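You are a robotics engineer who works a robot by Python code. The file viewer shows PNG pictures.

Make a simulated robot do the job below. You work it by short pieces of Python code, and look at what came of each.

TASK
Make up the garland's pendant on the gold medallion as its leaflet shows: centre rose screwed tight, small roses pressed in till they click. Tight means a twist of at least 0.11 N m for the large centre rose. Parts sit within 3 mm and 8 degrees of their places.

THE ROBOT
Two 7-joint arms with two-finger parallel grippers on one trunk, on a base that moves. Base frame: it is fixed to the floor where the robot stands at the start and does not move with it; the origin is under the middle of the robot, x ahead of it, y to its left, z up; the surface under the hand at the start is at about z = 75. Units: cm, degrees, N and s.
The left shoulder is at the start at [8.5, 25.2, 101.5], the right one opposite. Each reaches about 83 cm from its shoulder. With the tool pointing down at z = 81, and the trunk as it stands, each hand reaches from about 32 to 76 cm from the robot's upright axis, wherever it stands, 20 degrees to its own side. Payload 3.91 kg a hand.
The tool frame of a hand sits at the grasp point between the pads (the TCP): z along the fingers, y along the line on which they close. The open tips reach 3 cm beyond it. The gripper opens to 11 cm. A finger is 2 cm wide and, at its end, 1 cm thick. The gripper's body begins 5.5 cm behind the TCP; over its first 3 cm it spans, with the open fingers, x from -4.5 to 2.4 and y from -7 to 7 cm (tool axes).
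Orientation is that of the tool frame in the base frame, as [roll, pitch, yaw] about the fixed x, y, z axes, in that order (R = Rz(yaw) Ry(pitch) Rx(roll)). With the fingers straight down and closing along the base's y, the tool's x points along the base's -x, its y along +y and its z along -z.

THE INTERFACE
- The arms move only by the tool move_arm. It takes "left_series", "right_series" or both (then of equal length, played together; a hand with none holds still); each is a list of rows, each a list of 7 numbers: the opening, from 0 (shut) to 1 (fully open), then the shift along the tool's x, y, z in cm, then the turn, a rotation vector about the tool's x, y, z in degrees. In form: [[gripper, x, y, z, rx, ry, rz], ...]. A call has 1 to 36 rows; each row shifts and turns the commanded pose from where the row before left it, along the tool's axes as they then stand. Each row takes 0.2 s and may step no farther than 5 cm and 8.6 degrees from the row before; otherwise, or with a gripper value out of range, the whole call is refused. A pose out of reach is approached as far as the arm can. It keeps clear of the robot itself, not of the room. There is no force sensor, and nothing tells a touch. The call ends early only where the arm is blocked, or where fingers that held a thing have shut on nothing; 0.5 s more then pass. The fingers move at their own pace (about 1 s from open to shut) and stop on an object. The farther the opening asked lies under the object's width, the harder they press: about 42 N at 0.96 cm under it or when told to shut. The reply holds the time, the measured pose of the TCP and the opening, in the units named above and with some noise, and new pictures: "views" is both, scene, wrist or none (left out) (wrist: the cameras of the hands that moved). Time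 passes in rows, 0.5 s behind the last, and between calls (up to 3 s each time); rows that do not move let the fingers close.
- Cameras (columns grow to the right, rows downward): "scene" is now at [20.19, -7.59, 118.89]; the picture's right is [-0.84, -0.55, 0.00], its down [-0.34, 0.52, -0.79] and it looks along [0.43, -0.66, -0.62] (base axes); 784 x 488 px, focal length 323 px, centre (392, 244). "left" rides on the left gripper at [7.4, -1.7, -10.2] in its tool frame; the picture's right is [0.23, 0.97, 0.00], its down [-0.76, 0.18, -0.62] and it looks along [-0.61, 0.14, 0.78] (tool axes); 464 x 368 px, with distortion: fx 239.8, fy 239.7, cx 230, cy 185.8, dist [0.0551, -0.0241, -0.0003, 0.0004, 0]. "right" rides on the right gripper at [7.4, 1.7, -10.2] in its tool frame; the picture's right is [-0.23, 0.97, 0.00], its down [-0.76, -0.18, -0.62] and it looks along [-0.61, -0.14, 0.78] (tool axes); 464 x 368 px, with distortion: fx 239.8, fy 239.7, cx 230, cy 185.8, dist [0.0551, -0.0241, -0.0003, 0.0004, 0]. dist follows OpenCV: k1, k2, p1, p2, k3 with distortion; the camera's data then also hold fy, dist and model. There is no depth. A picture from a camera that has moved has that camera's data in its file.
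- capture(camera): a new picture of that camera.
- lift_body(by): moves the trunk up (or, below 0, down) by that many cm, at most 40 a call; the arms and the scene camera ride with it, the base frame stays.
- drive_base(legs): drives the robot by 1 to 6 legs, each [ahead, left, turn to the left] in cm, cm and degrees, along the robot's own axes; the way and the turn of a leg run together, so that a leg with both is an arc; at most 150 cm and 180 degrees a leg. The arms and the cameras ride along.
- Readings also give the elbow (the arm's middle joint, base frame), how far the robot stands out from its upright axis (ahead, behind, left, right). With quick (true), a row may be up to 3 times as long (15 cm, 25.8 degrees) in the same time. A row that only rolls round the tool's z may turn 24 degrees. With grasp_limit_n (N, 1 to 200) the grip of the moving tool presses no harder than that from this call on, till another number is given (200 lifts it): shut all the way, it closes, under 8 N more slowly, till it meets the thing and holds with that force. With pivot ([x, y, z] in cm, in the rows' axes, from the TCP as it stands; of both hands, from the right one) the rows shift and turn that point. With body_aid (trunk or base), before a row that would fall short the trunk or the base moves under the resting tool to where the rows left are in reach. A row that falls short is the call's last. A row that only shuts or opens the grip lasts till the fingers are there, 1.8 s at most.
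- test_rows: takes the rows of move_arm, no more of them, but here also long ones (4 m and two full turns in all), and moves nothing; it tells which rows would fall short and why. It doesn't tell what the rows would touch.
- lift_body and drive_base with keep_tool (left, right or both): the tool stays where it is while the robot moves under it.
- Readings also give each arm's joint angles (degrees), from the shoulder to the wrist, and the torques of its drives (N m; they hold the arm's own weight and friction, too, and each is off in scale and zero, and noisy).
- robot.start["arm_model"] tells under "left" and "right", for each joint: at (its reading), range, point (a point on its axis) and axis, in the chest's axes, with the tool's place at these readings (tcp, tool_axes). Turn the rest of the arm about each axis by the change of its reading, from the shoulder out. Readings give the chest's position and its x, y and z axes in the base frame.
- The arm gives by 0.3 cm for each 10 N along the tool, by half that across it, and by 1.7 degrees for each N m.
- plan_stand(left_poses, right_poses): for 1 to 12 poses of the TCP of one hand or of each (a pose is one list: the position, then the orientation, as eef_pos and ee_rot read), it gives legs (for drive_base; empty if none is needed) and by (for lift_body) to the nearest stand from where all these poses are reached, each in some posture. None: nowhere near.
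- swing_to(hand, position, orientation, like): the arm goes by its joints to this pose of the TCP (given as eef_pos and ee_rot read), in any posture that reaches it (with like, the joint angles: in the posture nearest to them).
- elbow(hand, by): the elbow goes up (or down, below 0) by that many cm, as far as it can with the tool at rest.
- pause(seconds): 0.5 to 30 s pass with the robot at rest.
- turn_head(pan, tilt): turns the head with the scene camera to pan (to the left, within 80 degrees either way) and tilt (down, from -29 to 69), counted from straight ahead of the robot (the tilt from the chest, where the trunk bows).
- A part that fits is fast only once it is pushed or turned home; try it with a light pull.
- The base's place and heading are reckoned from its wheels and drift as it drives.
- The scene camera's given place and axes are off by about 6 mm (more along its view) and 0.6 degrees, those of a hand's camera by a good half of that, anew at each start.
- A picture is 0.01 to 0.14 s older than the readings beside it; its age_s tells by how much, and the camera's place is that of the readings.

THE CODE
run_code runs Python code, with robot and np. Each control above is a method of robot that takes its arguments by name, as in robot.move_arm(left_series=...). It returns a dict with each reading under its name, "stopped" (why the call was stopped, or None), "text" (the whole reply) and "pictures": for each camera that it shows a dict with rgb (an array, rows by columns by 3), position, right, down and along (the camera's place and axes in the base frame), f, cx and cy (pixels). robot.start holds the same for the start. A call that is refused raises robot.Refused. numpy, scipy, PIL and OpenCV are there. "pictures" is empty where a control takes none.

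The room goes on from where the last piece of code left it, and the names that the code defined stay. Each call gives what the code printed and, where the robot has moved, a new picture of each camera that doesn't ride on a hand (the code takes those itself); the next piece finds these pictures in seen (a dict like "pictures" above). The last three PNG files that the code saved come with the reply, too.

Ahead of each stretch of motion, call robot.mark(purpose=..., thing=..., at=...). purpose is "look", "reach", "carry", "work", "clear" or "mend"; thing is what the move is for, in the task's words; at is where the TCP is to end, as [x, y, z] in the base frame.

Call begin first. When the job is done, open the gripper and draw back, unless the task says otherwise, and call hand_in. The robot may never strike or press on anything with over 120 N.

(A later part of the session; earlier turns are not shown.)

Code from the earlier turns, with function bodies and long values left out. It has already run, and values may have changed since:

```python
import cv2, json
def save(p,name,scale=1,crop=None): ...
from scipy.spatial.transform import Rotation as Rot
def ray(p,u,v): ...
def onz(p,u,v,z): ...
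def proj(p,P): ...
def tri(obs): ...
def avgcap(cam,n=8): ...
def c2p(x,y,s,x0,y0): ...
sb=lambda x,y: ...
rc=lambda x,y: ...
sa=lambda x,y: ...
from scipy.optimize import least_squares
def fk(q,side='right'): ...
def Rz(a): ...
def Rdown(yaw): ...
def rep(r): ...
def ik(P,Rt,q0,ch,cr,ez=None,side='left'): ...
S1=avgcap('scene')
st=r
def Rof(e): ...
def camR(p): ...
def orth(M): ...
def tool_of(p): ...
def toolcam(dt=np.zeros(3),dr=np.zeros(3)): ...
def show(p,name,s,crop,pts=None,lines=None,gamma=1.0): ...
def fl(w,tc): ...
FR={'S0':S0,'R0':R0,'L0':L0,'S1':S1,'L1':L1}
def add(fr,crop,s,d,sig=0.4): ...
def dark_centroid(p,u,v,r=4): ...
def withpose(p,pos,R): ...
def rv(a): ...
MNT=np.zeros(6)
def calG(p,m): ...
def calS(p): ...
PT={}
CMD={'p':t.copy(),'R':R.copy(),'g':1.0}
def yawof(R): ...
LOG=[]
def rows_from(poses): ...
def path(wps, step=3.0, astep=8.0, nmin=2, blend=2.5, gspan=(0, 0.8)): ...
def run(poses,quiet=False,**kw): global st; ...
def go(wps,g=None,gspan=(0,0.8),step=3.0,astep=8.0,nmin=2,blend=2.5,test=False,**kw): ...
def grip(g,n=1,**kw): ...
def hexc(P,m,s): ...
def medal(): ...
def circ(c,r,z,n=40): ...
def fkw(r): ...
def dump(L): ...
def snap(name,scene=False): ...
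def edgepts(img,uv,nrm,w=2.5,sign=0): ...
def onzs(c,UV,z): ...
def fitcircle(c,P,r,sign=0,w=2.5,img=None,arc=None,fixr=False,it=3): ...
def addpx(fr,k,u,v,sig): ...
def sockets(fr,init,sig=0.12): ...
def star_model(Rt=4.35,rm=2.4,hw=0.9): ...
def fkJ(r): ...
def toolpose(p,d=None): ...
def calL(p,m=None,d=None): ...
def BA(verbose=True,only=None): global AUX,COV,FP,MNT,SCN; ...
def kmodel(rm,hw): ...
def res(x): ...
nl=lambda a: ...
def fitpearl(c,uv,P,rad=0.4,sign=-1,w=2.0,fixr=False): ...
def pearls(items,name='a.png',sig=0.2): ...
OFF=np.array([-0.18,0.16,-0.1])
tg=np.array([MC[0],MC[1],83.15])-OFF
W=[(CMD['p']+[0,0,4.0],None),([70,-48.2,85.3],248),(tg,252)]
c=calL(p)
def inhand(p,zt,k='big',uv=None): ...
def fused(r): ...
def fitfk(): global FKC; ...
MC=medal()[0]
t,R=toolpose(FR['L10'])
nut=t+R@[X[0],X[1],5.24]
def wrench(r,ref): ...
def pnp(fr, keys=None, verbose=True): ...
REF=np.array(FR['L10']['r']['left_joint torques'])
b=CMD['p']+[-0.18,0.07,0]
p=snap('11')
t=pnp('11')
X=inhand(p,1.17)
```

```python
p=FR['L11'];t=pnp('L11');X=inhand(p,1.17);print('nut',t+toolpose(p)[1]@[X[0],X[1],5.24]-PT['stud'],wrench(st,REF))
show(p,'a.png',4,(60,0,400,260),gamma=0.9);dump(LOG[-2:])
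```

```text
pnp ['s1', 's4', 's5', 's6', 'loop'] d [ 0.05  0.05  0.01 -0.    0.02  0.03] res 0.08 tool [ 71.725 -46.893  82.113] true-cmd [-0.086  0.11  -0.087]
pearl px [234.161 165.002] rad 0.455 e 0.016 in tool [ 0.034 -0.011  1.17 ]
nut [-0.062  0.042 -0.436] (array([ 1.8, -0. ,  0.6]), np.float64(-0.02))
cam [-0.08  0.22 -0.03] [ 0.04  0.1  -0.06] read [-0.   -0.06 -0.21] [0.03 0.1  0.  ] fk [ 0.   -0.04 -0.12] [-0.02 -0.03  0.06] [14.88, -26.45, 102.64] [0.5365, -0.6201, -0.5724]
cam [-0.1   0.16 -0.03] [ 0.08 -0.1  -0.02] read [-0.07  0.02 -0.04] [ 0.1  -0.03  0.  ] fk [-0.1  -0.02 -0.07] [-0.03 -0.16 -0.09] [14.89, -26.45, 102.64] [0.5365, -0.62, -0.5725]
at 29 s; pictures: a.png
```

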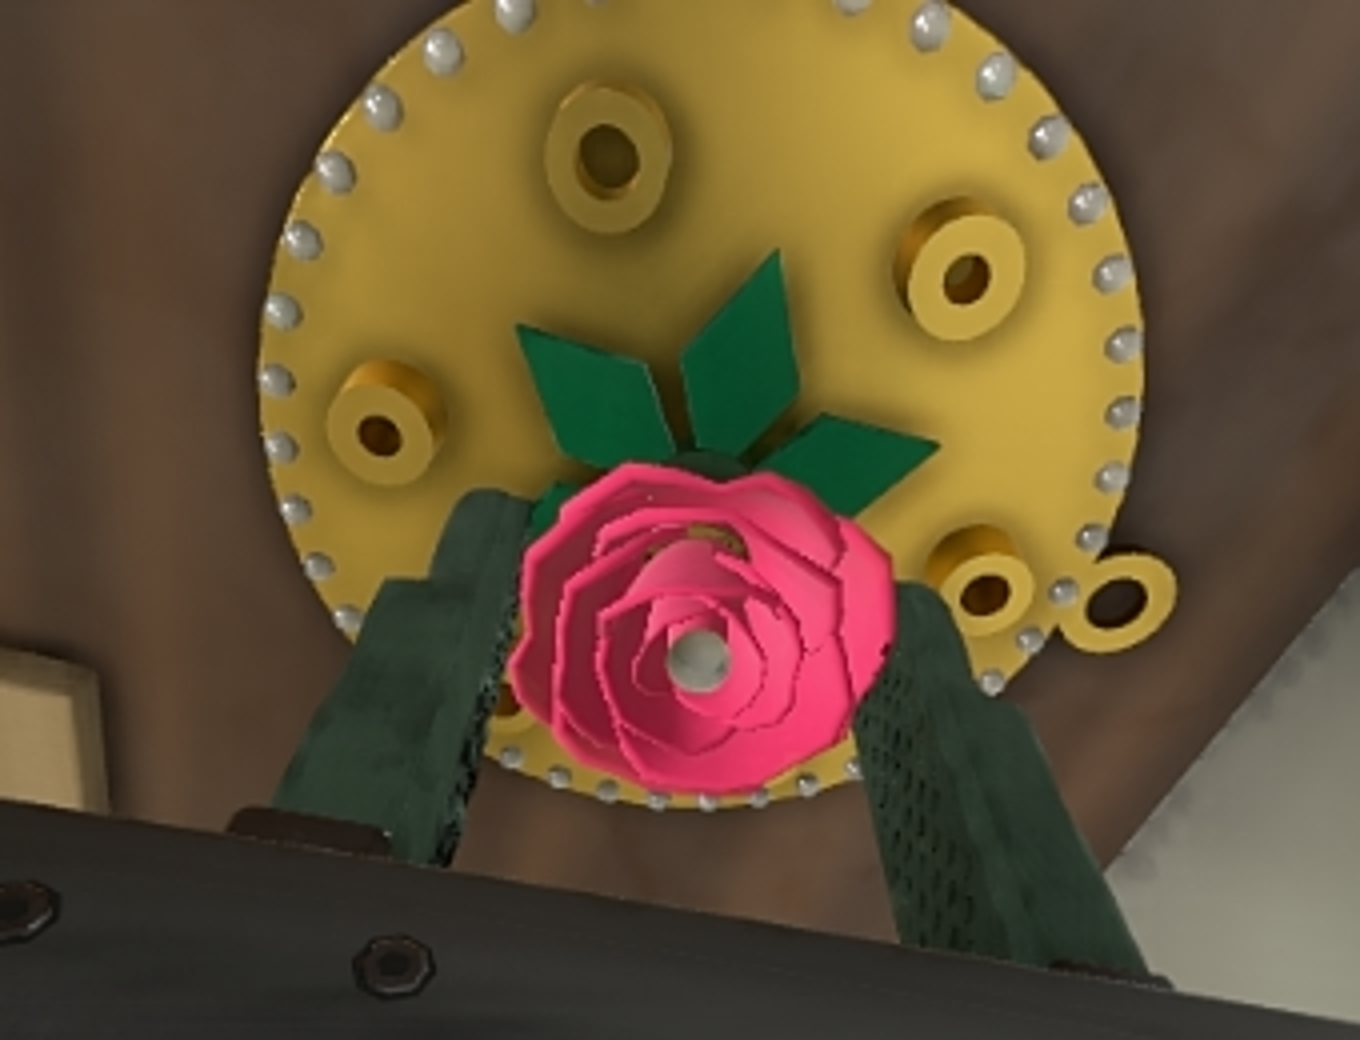

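```python
robot.mark(purpose='work',thing='large centre rose: screw it tight',at=[MC[0],MC[1],81.4])
go([(CMD['p']+[0.04,-0.03,-0.3],None)],step=0.35)
def check(name,zt=1.17,scene=False):
    p=snap(name,scene);t=pnp('L'+name);X=inhand(p,zt);print('nut',t+toolpose(p)[1]@[X[0],X[1],zt+4.07]-PT['stud'],wrench(st,REF),st['chest axes'][0]);return p
p=check('12');show(p,'a.png',4,(60,0,400,260),gamma=0.9)
```

```text
t 29.4 stop None cmd [ 71.851 -47.032  81.9  ] 252.0 err [-0.18   0.172 -0.02 ] rerr [ 0.009  0.106 -0.079] w 5.2 
   q [132.7, 44.6, -103.3, 84.9, -83.8, 82.8, 160.3] tq [20.93, -0.47, 7.84, 0.17, -0.08, -0.12, 0.13]
pnp ['s1', 's4', 's5', 's6', 'loop'] d [ 0.08  0.01  0.09 -0.   -0.01  0.02] res 0.05 tool [ 71.749 -46.942  81.807] true-cmd [-0.101  0.09  -0.093]
pearl px [234.142 164.996] rad 0.456 e 0.018 in tool [ 0.034 -0.012  1.17 ]
nut [-0.048 -0.004 -0.742] (array([0.1, 0.3, 0.4]), np.float64(0.02)) [0.5365, -0.6201, -0.5724]
at 29 s; pictures: scene, a.png
```

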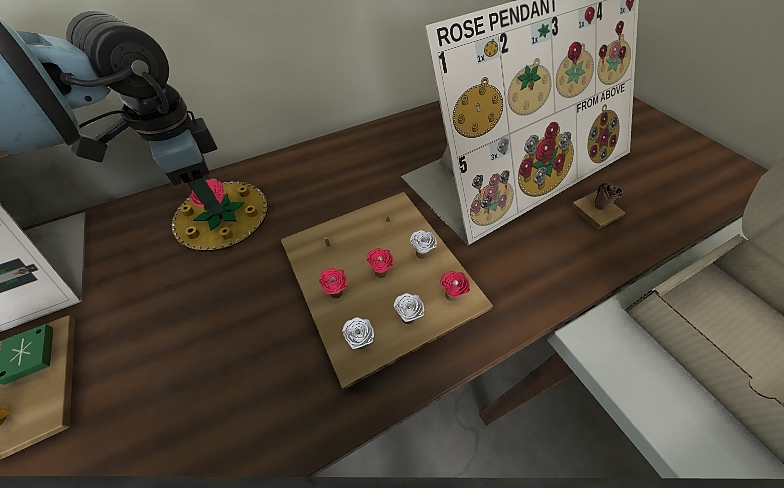

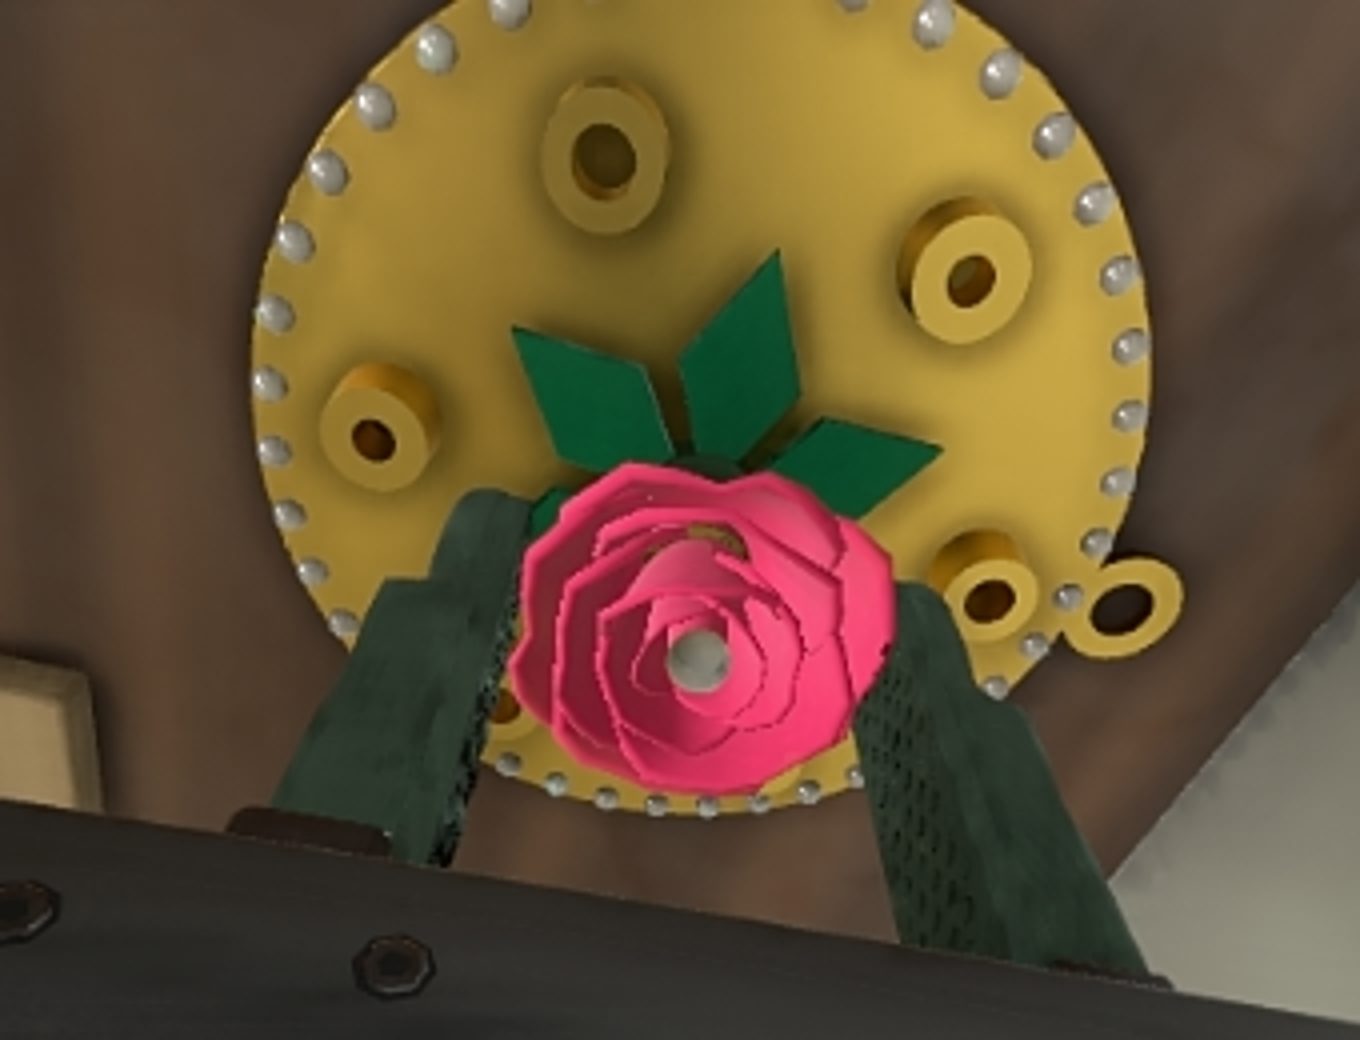

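```python
go([(CMD['p']+[0.03,0,-0.35],None)],step=0.35)
p=check('13');show(p,'a.png',4,(60,0,400,260),gamma=0.9)
```

```text
t 30.2 stop None cmd [ 71.881 -47.032  81.55 ] 252.0 err [-0.257  0.275 -0.035] rerr [ 0.035 -0.031  0.059] w 5.2 
   q [132.4, 44.5, -103.3, 84.9, -84.0, 82.5, 160.4] tq [19.0, -1.98, 7.61, 0.14, 0.16, -0.4, 0.09]
pnp ['s1', 's4', 's5', 's6', 'loop'] d [0.15 0.06 0.07 0.   0.01 0.03] res 0.08 tool [ 71.788 -46.921  81.517] true-cmd [-0.092  0.111 -0.033]
pearl px [234.136 165.016] rad 0.452 e 0.017 in tool [ 0.033 -0.012  1.17 ]
nut [-0.004  0.014 -1.032] (array([1.3, 1.9, 3.3]), np.float64(-0.02)) [0.5366, -0.6201, -0.5723]
at 30 s; pictures: scene, a.png
```

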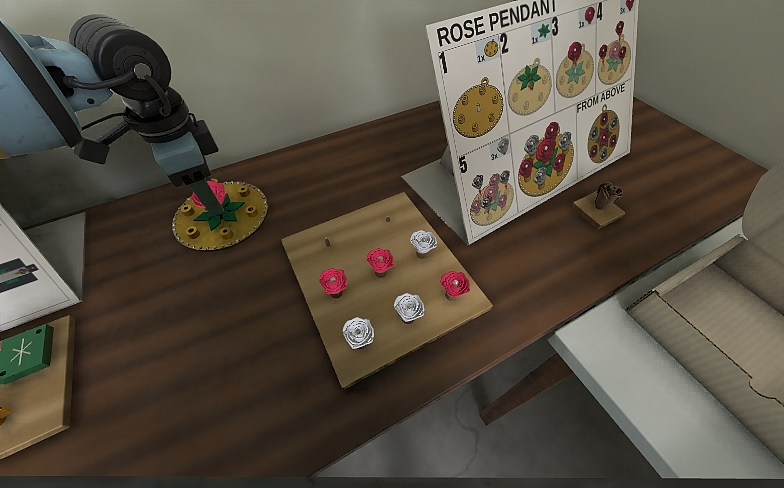

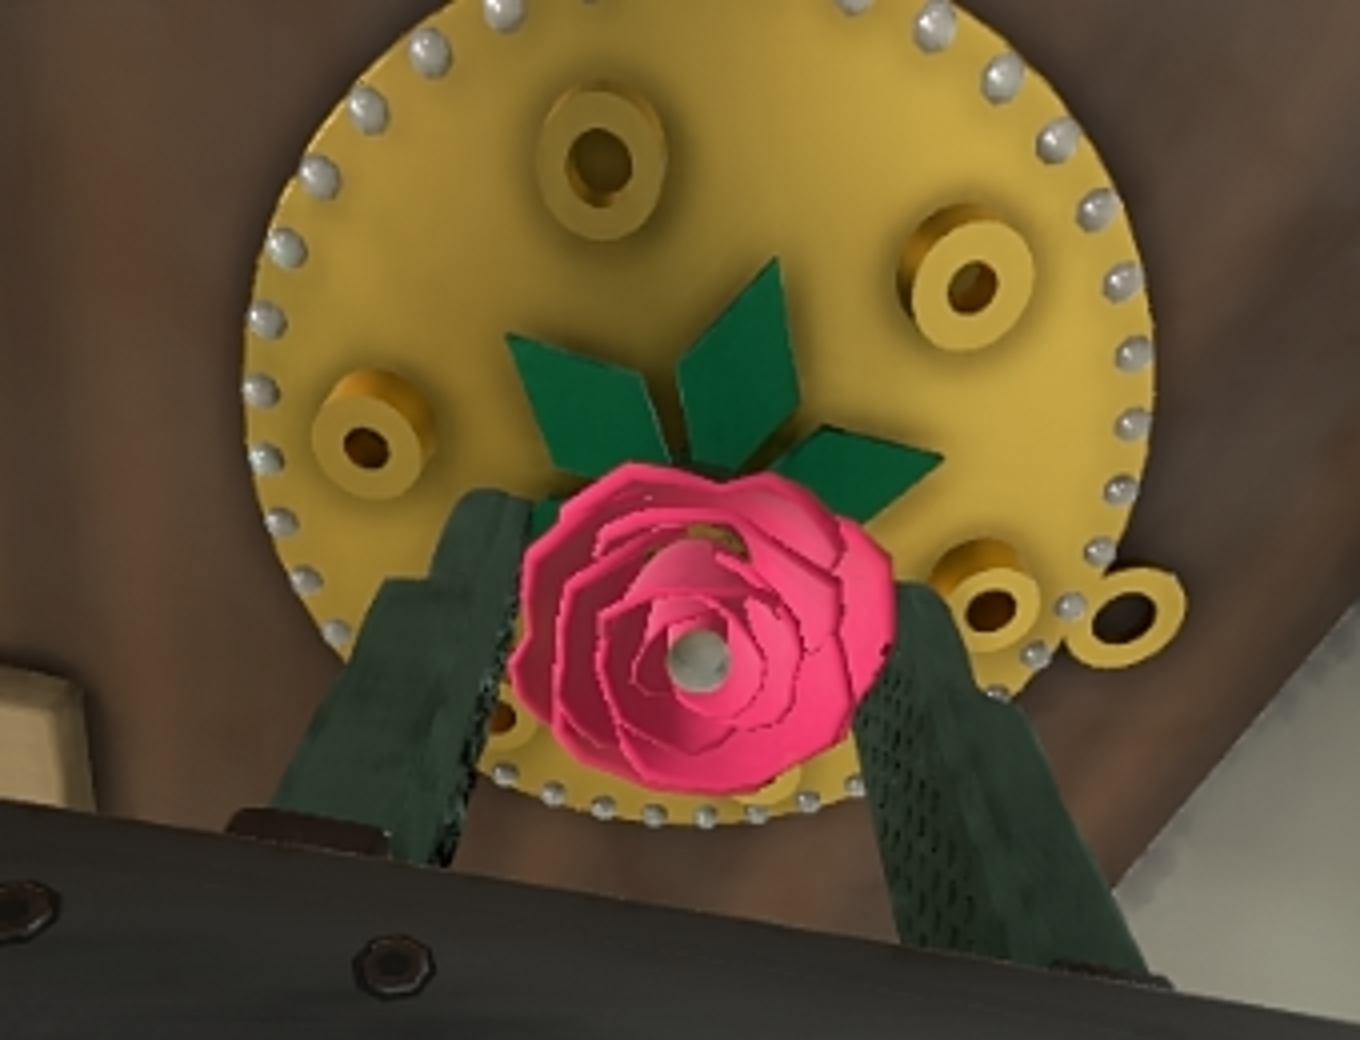

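```python
go([(CMD['p']+[0,0,-0.10],252-80)],astep=8.5,grasp_limit_n=7)
p=check('14',scene=True);c=calL(p)
def starlines(c,ang=9.65,z=75.35+0.72):
    return [proj(c,L@Rz(ang).T+[MC[0],MC[1],z]) for L in star_model(4.33,2.4,1.04)]
show(c,'a.png',4,(60,0,400,260),pts=proj(c,[PT[k] for k in ['s1','s2','s3','s4','s5','s6','loop']]),lines=starlines(c),gamma=0.9)
show(FR['S14'],'b.png',9,(150,150,280,260),gamma=0.7)
```

```text
t 32.9 stop None cmd [ 71.881 -47.032  81.45 ] 172.0 err [-0.038  0.168 -0.026] rerr [ 0.006 -0.045 -0.068] w 5.22 
   q [131.5, 44.7, -101.8, 84.8, -84.7, 83.3, 80.4] tq [19.12, -1.41, 7.35, -0.44, -0.26, -0.25, 0.06]
pnp ['s1', 's2', 's5', 's6'] d [0.02 0.1  0.06 0.02 0.01 0.11] res 0.1 tool [ 71.775 -46.896  81.498] true-cmd [-0.106  0.136  0.048]
pearl px [234.255 164.813] rad 0.451 e 0.006 in tool [ 0.048 -0.009  1.17 ]
nut [ 0.031  0.005 -1.051] (array([-0.8,  1.1,  3.3]), np.float64(-0.05)) [0.5365, -0.6199, -0.5726]
at 33 s; pictures: scene, a.png, b.png
```

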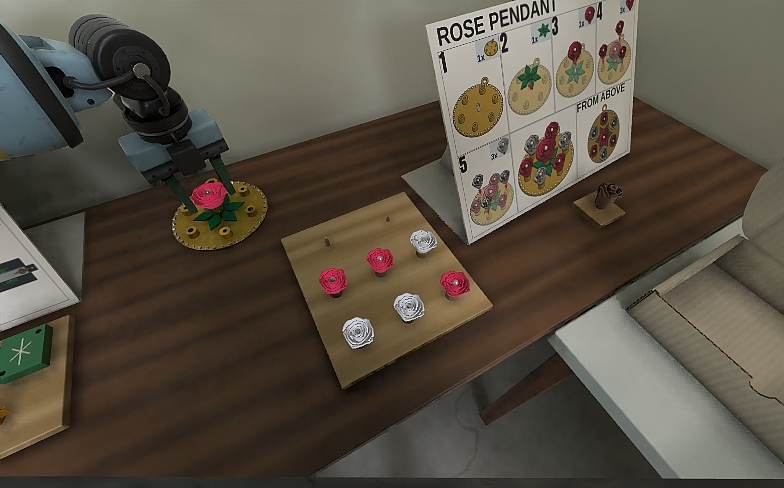

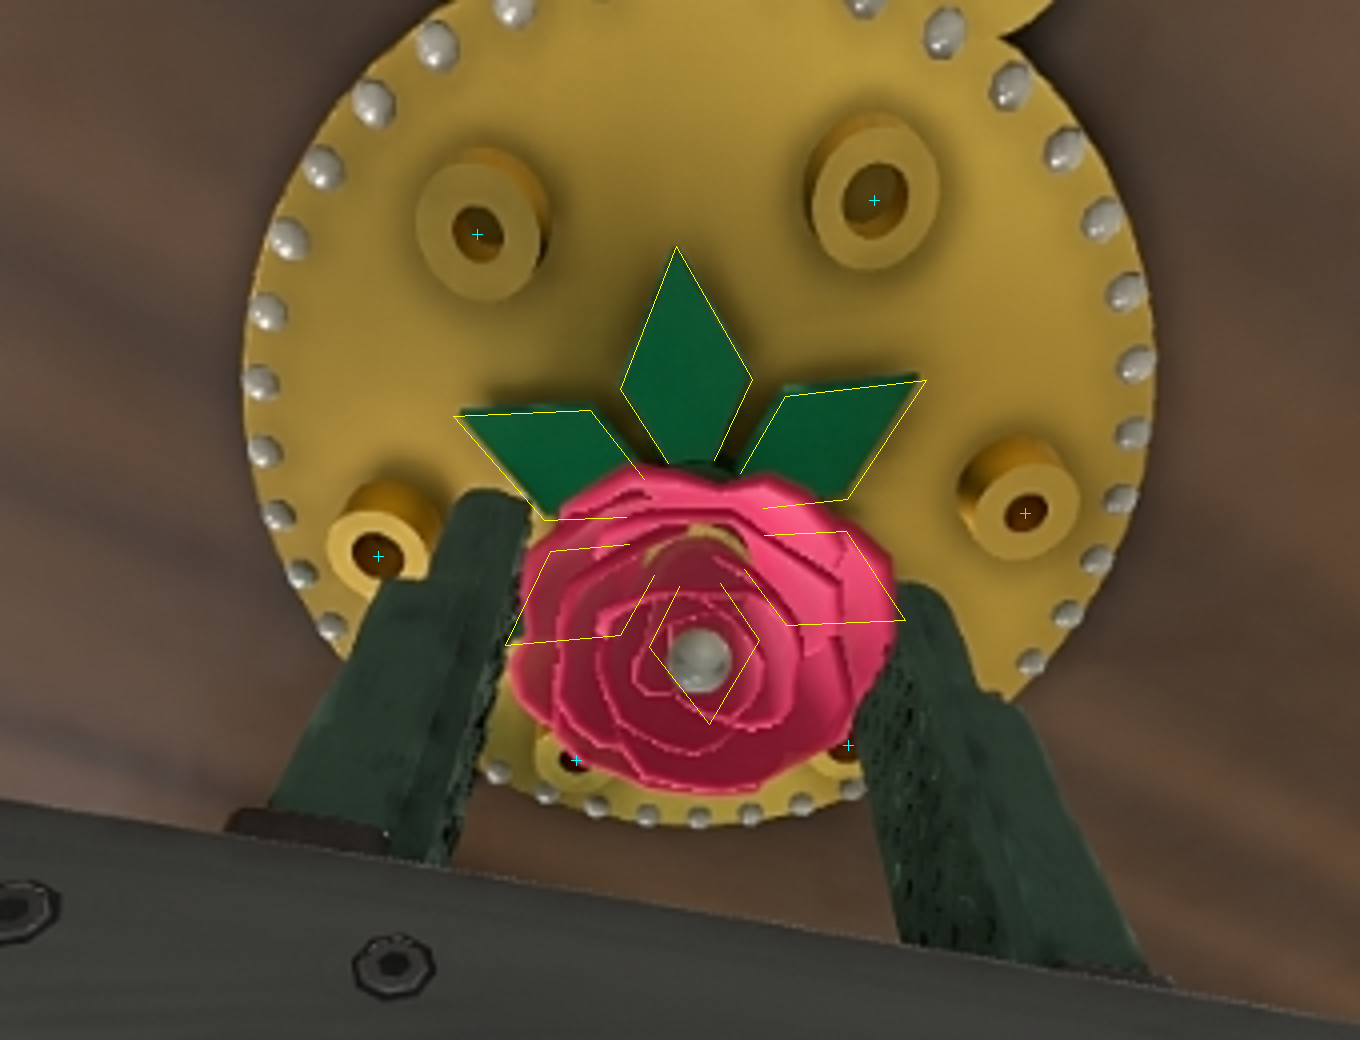

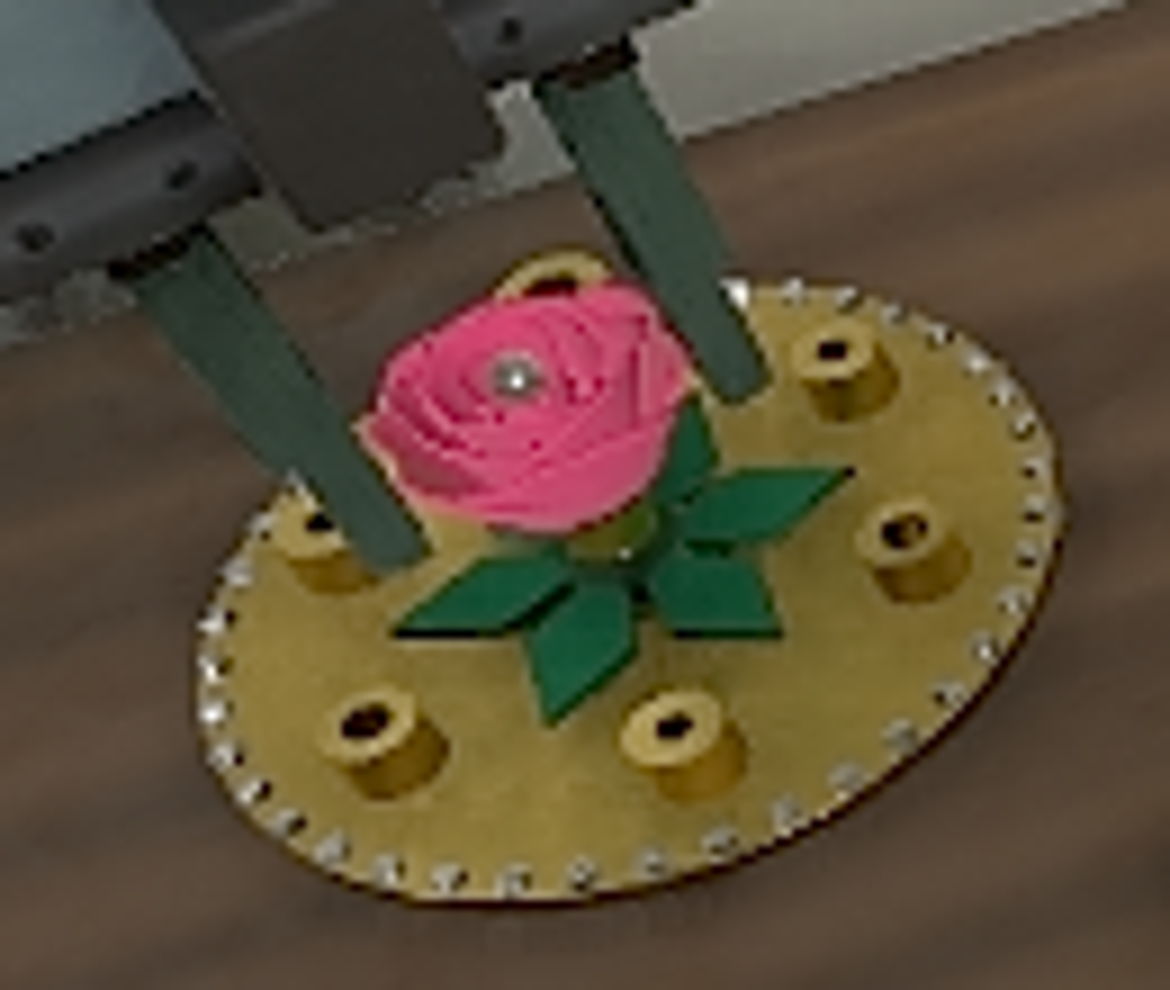

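```python
go([(CMD['p']+[0.02,-0.02,-0.06],52)],astep=8.5)
p=check('15',scene=True);c=calL(p)
show(c,'a.png',4,(60,0,400,260),pts=proj(c,[PT[k] for k in ['s1','s2','s3','s4','s5','s6','loop']]),lines=starlines(c,z=75.95),gamma=0.9)
show(FR['S15'],'b.png',9,(150,150,280,260),gamma=0.7)
```

```text
t 36.5 stop None cmd [ 71.901 -47.052  81.39 ] 52.0 err [-0.181  0.235  0.108] rerr [ 0.063 -0.007  0.064] w 5.22 
   q [129.1, 45.0, -98.2, 84.8, -86.6, 85.0, -39.4] tq [18.44, -0.12, 7.04, 0.45, 0.15, 0.09, 0.05]
pnp ['s1', 's2', 's3', 's4', 'loop'] d [ 0.11  0.22  0.02  0.05 -0.07  0.28] res 0.27 tool [ 71.8   -46.875  81.452] true-cmd [-0.101  0.177  0.062]
pearl px [234.33  164.816] rad 0.448 e 0.01 in tool [ 0.048 -0.004  1.17 ]
nut [-0.013 -0.014 -1.097] (array([ 1.4, -0.7,  3.4]), np.float64(-0.06)) [0.5365, -0.62, -0.5725]
at 36 s; pictures: scene, a.png, b.png
```

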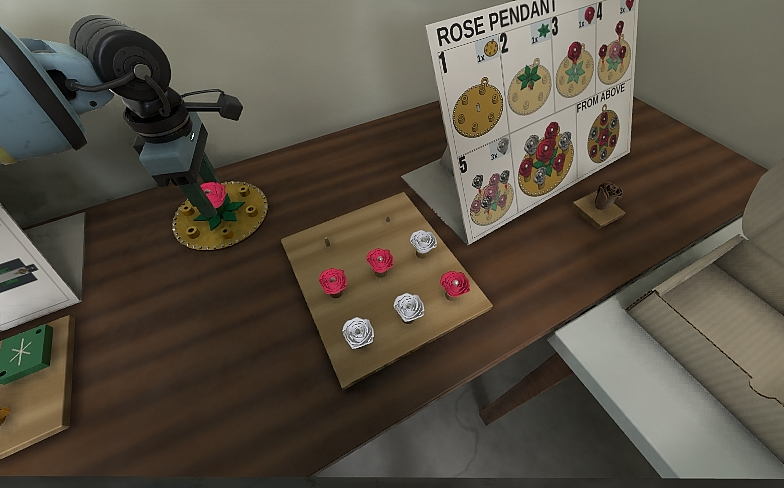

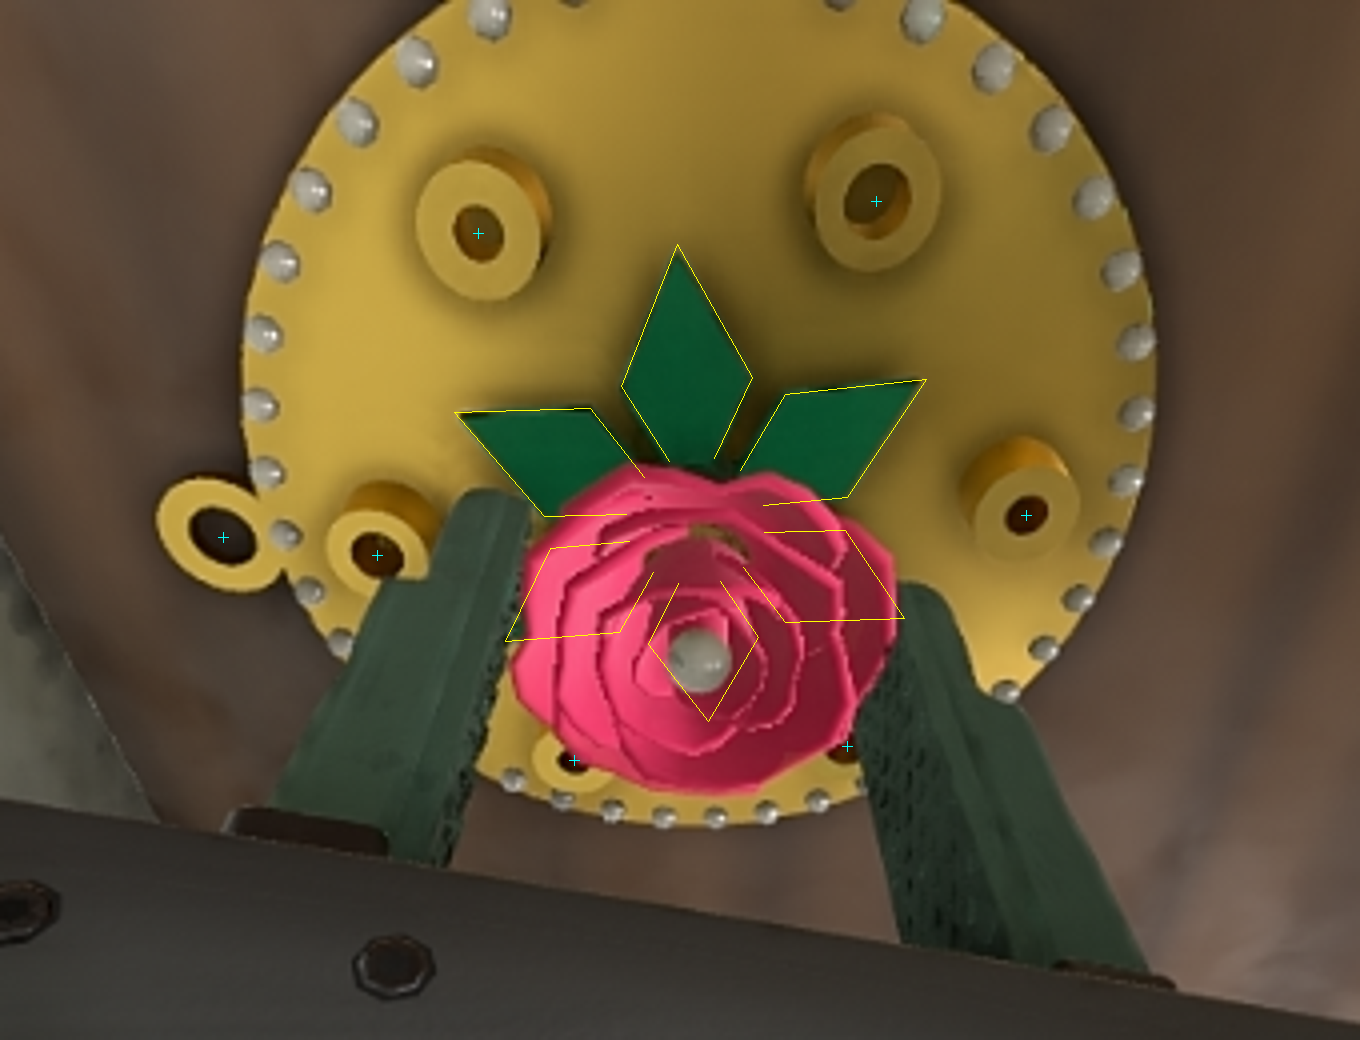

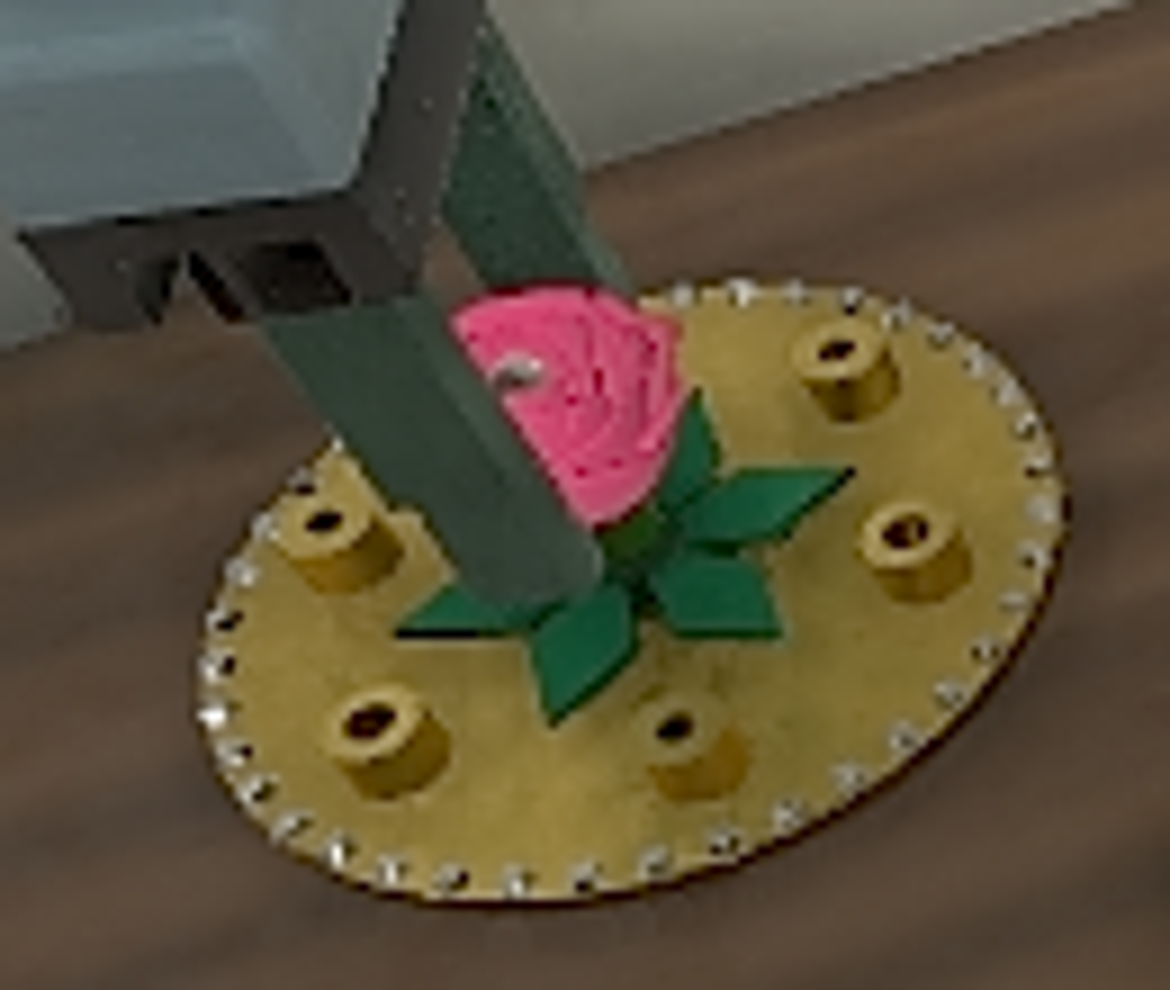

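```python
def shift(a,b,box,mode=cv2.MOTION_TRANSLATION):
    A=np.asarray(a['rgb'],np.float32).mean(2);B=np.asarray(b['rgb'],np.float32).mean(2)
    x0,y0,x1,y1=box;M=np.float32([[1,0,x0],[0,1,y0]])
    cc,M=cv2.findTransformECC(A[y0:y1,x0:x1],B,M,mode,(3,100,1e-5),None,3)
    return (M[:,2]-[x0,y0]).round(2),round(cc,3)
for k in ['S5','S7','S10','S14','S15']:
    print(k,'med',shift(S1,FR[k],(172,232,255,254)),'tray',shift(S1,FR[k],(335,285,435,355)),'lefttray',shift(S1,FR[k],(3,310,80,400)),'pred',proj(FR[k],PT['s4'])-proj(S1,PT['s4']),proj(FR[k],PT['wB'])-proj(S1,PT['wB']))
print([r['robot x, y, heading'] for r in LOG])
```

```text
S5 med (array([0.22, 0.05]), 0.913) tray (array([0.07, 0.04]), 0.996) lefttray (array([ 0.49, -0.03]), 0.994) pred [[0.216 0.115]] [[0.014 0.043]]
S7 med (array([-0.36, -0.55]), 0.954) tray (array([ 0.03, -0.21]), 0.993) lefttray (array([-1.11, -0.17]), 0.998) pred [[-0.341 -0.378]] [[ 0.149 -0.233]]
S10 med (array([ 0.25, -0.08]), 0.954) tray (array([0.01, 0.02]), 0.998) lefttray (array([ 0.33, -0.05]), 0.995) pred [[0.146 0.049]] [[-0.002 -0.002]]
S14 med (array([ 0.36, -0.03]), 0.939) tray (array([-0.03, -0.27]), 0.992) lefttray (array([ 0.05, -0.31]), 0.995) pred [[ 0.026 -0.139]] [[-0.029 -0.203]]
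S15 med (array([ 0.64, -0.14]), 0.927) tray (array([-0.04, -0.07]), 0.996) lefttray (array([ 0.22, -0.11]), 0.995) pred [[0.123 0.03 ]] [[-0.032 -0.049]]
[[10.61, -21.32, -48.9], [10.61, -21.32, -48.9], [10.61, -21.32, -48.9], [10.61, -21.32, -48.9], [10.61, -21.32, -48.9], [10.61, -21.32, -48.9], [10.61, -21.32, -48.9], [10.61, -21.32, -48.9], [10.61, -21.32, -48.9], [10.61, -21.32, -48.9], [10.61, -21.32, -48.9], [10.61, -21.32, -48.9], [10.61, -21.32, -48.9], [10.61, -21.32, -48.9], [10.62, -21.32, -48.9], [10.61, -21.32, -48.9], [10.61, -21.32, -48.9]]
at 36 s; pictures: none, as the robot has not moved
```

```python
MED=np.array([MC[0],MC[1],medal()[2]]);ZS=MC[2];MED0=MED.copy()
LOC={'s%d'%(i+1):np.r_[(Rz(-60*i)@[5.495,0,0])[:2],ZS] for i in range(6)}
LOC['loop']=np.r_[(Rz(-MED[2])@(PT['loop']-MC))[:2],PT['loop'][2]];LOC['stud']=np.array([0,0,PT['stud'][2]]);print(LOC['loop'])
def mp(k,m=None):
    m=MED if m is None else m;return Rz(m[2])@LOC[k]+[m[0],m[1],0]
def pnp(fr,keys=None,verbose=True,sig=(0.15,0.15,2),update=True):
    global MED
    p=FR[fr];p.pop('d',None);c=calL(p);t,R=toolpose(p);U=[];used=[]
    for k in keys or ['s1','s2','s3','s4','s5','s6','loop']:
        uv=proj(c,mp(k))[0];q=R.T@(mp(k)-t)
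        if not(10<uv[0]<454 and 12<uv[1]<225) or (keys is None and q[0]<-1.5 and abs(q[1])<5): continue
        r0=0.575 if k=='loop' else 0.445 if int(k[1])%2 else 0.346
        P,r,e=fitcircle(c,mp(k),r0,sign=1,w=4,it=4)
        if abs(r-r0)<0.025 and e<0.014: U.append(proj(c,P)[0]);used.append(k)
    p['used']=used;p['U']=U
    if not U: print('no sockets');return t
    U=np.array(U)
    s=least_squares(lambda d:np.r_[(proj(calL(p,d=d[:6]),[mp(k,MED+d[6:]) for k in used])-U).ravel()/0.1,d[:3]/0.05,d[3:6]/0.06,d[6:]/sig],np.zeros(9))
    p['d']=s.x[:6];t=toolpose(p)[0];p['dm']=s.x[6:]
    if update: MED=MED+s.x[6:]
    if verbose: print('pnp',used,'d',s.x.round(2),'res',np.abs(s.fun[:-9]).max().round(1)/10,'tool',t,'true-cmd',t-p['r']['cmd']['p'],'MED',MED)
    return t
def redmask(p):
    a=p['rgb'][105:210,175:295];return (a[...,0]>1.7*a[...,1])&(a[...,2]>0.9*a[...,1])
def check(name,zt=1.17,scene=False):
    p=snap(name,scene);t=pnp('L'+name);X=inhand(p,zt);print('nut',t+toolpose(p)[1]@[X[0],X[1],zt+4.07]-mp('stud'),wrench(st,REF));return p
fitfk()
for f in ['L13','L14','L15']: FR[f].pop('T');pnp(f)
print((redmask(FR['L15'])^redmask(FR['L14'])).sum())
NS=[16]
def screw(yaws,dzs,last):
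    for y,dz in zip(yaws,dzs):
        n=int(np.ceil(abs(y-CMD['yaw'])/8.5));p0=CMD['p'].copy();y0=CMD['yaw']
        run([(p0+[0,0,dz*min(1,(i+1)/2)],y0+(y-y0)*(i+1)/n,CMD['g']) for i in range(n)],quiet=True)
        print('--- yaw',y,'j7',st['left_joint angles'][6],'tq7',st['left_joint torques'][6],'w',st['left_grip_width'])
        p=check(str(NS[0]));NS[0]+=1
        ch=(redmask(p)^redmask(last)).sum();print('rose change px',ch);last=p
        if len(p['used'])<2 or abs(p['dm'][2])>1.2 or st['left_joint torques'][6]<-0.03 or ch>140: print('STOP');break
    return p
p=screw([20,-12,-44,-76],[-0.07,-0.012,-0.012,-0.012],FR['L15'])
def starlines(c,ang=None,z=75.93):
    return [proj(c,L@Rz(MED[2]+30 if ang is None else ang).T+[MED[0],MED[1],z]) for L in star_model(4.3,2.4,1.04)]
def showmed(p,name='a.png'):
    c=calL(p);show(c,name,4,(60,0,400,260),pts=proj(c,[mp(k) for k in ['s1','s2','s3','s4','s5','s6','loop']]),lines=starlines(c),gamma=0.9)
showmed(p)
```

```text
[ 8.567  0.012 75.372]
pnp ['s1', 's4', 's5', 's6', 'loop'] d [ 0.01  0.    0.07  0.01  0.02  0.   -0.12 -0.02 -0.02] res 0.06 tool [ 71.672 -46.936  81.534] true-cmd [-0.208  0.096 -0.016] MED [ 71.679 -46.92  -20.372]
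pnp ['s1', 's2', 's5', 's6'] d [-0.01  0.    0.06  0.    0.01  0.    0.11 -0.02 -0.13] res 0.09 tool [ 71.775 -46.938  81.513] true-cmd [-0.105  0.094  0.063] MED [ 71.787 -46.939 -20.498]
pnp ['s1', 's2', 's3', 's4', 'loop'] d [ 0.01  0.01  0.02  0.04 -0.    0.   -0.06 -0.12 -0.22] res 0.19 tool [ 71.735 -47.045  81.47 ] true-cmd [-0.165  0.007  0.08 ] MED [ 71.732 -47.059 -20.713]
171
--- yaw 20 j7 -71.4 tq7 0.08 w 5.22
pnp ['s2', 's3', 's4', 's5'] d [ 0.    0.    0.06  0.01 -0.   -0.   -0.01 -0.    0.01] res 0.13999999999999999 tool [ 71.724 -47.054  81.475] true-cmd [-0.177 -0.002  0.155] MED [ 71.721 -47.062 -20.708]
pearl px [234.317 164.944] rad 0.453 e 0.011 in tool [ 0.04  -0.003  1.17 ]
nut [-0.03  -0.009 -1.074] (array([ 1.2, -0.3,  3.3]), np.float64(-0.03))
rose change px 82
--- yaw -12 j7 -103.6 tq7 0.1 w 5.22
pnp ['s2', 's3', 's4', 's5'] d [ 0.01 -0.    0.05  0.    0.    0.   -0.08  0.01 -0.02] res 0.06999999999999999 tool [ 71.658 -47.06   81.441] true-cmd [-0.243 -0.008  0.133] MED [ 71.645 -47.056 -20.732]
pearl px [234.088 163.952] rad 0.515 e 0.016 in tool [ 0.101 -0.031  1.17 ]
nut [-0.087 -0.016 -1.108] (array([ 1.6, -0.3,  4.5]), np.float64(-0.01))
rose change px 77
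--- yaw -44 j7 -135.6 tq7 0.07 w 5.22
pnp ['s3', 's4', 's5', 's6'] d [-0.   -0.01  0.03 -0.02  0.01 -0.    0.01  0.07  0.04] res 0.06 tool [ 71.662 -46.997  81.435] true-cmd [-0.238  0.055  0.139] MED [ 71.658 -46.989 -20.689]
pearl px [234.237 162.821] rad 0.573 e 0.012 in tool [ 0.175 -0.041  1.17 ]
nut [-0.139  0.077 -1.114] (array([ 1.2, -0.2,  4.1]), np.float64(-0.04))
rose change px 74
--- yaw -76 j7 -167.7 tq7 0.1 w 5.22
pnp ['s4', 's5', 's6'] d [-0.01 -0.01 -0.    0.    0.   -0.    0.05  0.07  0.03] res 0.03 tool [ 71.706 -46.935  81.43 ] true-cmd [-0.195  0.117  0.146] MED [ 71.707 -46.924 -20.661]
pearl px [234.537 163.632] rad 0.526 e 0.012 in tool [ 0.127 -0.012  1.17 ]
nut [-0.045  0.116 -1.119] (array([ 1.6, -0.2,  4.5]), np.float64(-0.01))
rose change px 92
at 41 s; pictures: scene, a.png
```

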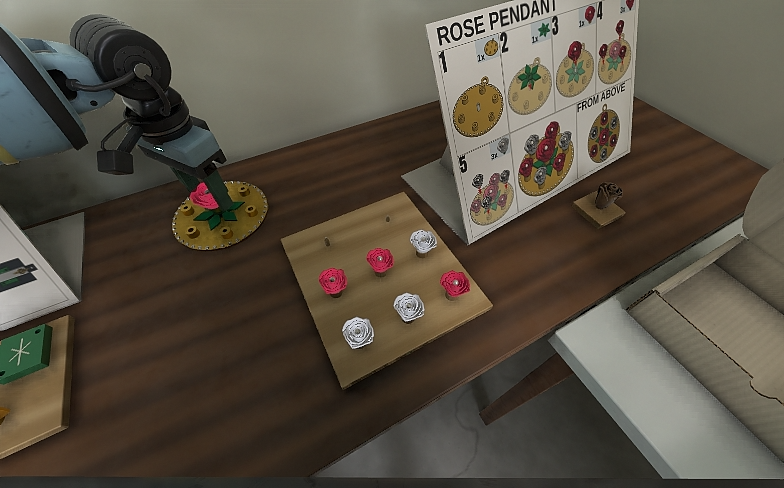

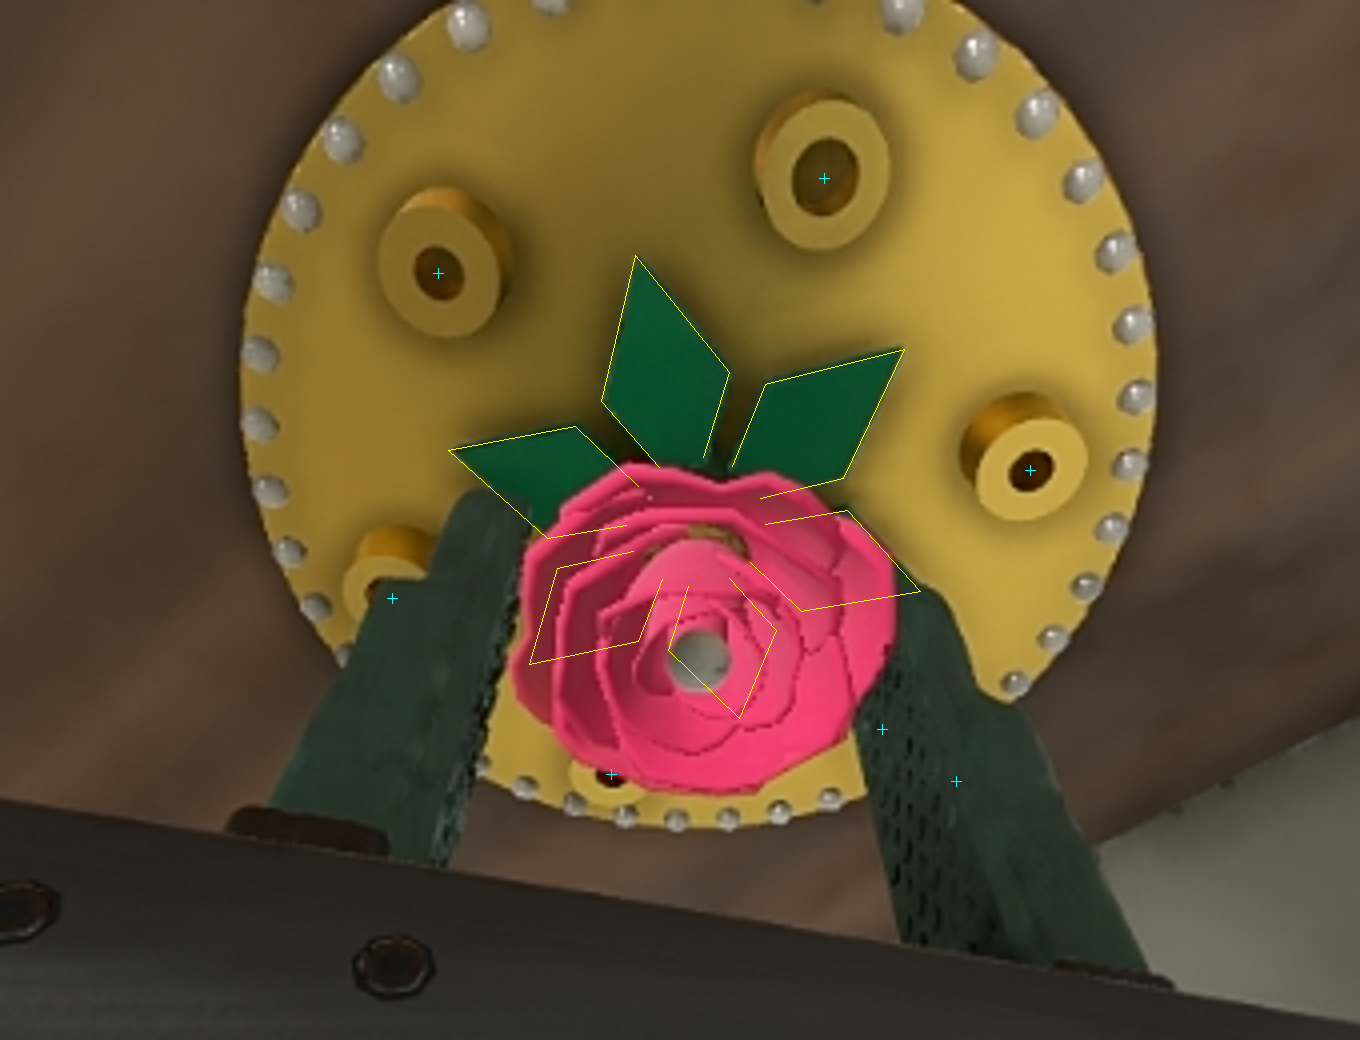

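```python
def rows_from(poses):
    p,R=CMD['p'],CMD['R'];rows=[]
    for (q,yaw,g) in poses:
        Q=Rdown(yaw)
        rows.append([float(np.clip(g,0,1))]+[round(float(v),6)+0.0 for v in R.T@(q-p)]+[round(float(v),6)+0.0 for v in np.degrees(Rot.from_matrix(R.T@Q).as_rotvec())])
        p,R=q,Q
    return rows
def fitpearl(c,uv,P,rad=0.4,sign=-1,w=2.0,fixr=False):
    dist=np.linalg.norm(P-c['position']);a=np.linspace(0,2*np.pi,48,endpoint=False)
    img=np.asarray(c['rgb'],float);img=img@[-0.35,1,0] if sign else img
    for k in range(3):
        o,d=ray(c,*uv);C=o+d*dist;e1=np.cross(d,[0,0,1.]);e1/=np.linalg.norm(e1);e2=np.cross(d,e1)
        U=proj(c,C+rad*(np.cos(a)[:,None]*e1+np.sin(a)[:,None]*e2));n=U-proj(c,C);n/=np.linalg.norm(n,axis=1)[:,None]
        e,g=edgepts(img,U,n,w if k==0 else 1.2,sign)
        D=np.array([ray(c,*q)[1] for q in e]);X=np.stack([D@e1,D@e2],1)/(D@d)[:,None]*dist;r0=rad
        s=least_squares(lambda x:np.r_[np.linalg.norm(X-x[:2],axis=1)-x[2],(x[2]-r0)*(30 if fixr else 1e-3)],[0,0,rad],loss='cauchy',f_scale=0.015)
        uv=proj(c,C+s.x[0]*e1+s.x[1]*e2)[0];rad=s.x[2]
    ring=proj(c,C+s.x[0]*e1+s.x[1]*e2+rad*(np.cos(a)[:,None]*e1+np.sin(a)[:,None]*e2))
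    return uv,rad,np.median(np.abs(s.fun)),ring
for f in ['L9','L10','L18','L19']: inhand(FR[f],1.17)
def roll(yaw,amax=23.5,**kw):
    y0=CMD['yaw'];n=2
    while True:
        v=np.array([min(1,(i+1)/2.5,(n-i)/2.5) for i in range(n)])
        if v.sum()*amax>=abs(yaw-y0):break
        n+=1
    return run([(CMD['p'],y0+(yaw-y0)*s,CMD['g']) for s in np.cumsum(v)/v.sum()],**kw)
grip(0.59)
roll(252)
p=snap('20',True);t=pnp('L20');zt=t[2]-(81.43-1.17);print(zt);X=inhand(p,zt);showmed(p)
show(FR['S20'],'b.png',9,(150,150,280,260),gamma=0.7)
```

```text
pearl px [234.302 164.706] rad 0.449 e 0.005 in tool [ 0.055 -0.008  1.17 ]
pearl px [234.258 164.902] rad 0.451 e 0.006 in tool [ 0.042 -0.007  1.17 ]
pearl px [234.252 164.911] rad 0.458 e 0.016 in tool [ 0.041 -0.007  1.17 ]
pearl px [234.115 165.   ] rad 0.452 e 0.012 in tool [ 0.034 -0.013  1.17 ]
t 41.4 stop None cmd [ 71.901 -47.052  81.284] -76.0 err [-0.267  0.059 -0.143] rerr [0.123 0.075 0.061] w 6.5 
   q [128.5, 45.0, -97.6, 84.8, -87.0, 85.3, -167.3] tq [20.95, 0.45, 8.1, 0.41, 0.0, -0.06, 0.19]
t 45.0 stop None cmd [ 71.901 -47.052  81.284] 252.0 err [-0.135 -0.011 -0.185] rerr [0.019 0.095 0.325] w 6.5 
   q [131.3, 44.4, -102.7, 84.4, -84.5, 82.3, 160.7] tq [21.03, -1.4, 7.87, 0.1, -0.04, -0.03, 0.05]
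pnp ['s1', 's4', 's5', 's6', 'loop'] d [-0.01  0.   -0.02  0.02  0.03 -0.    0.06 -0.02  0.24] res 0.06 tool [ 71.797 -47.034  81.17 ] true-cmd [-0.104  0.018 -0.114] MED [ 71.767 -46.948 -20.423]
0.9095011375251687
pearl px [233.674 166.364] rad 0.453 e 0.005 in tool [ 0.109 -0.059  0.91 ]
at 45 s; pictures: scene, a.png, b.png
```

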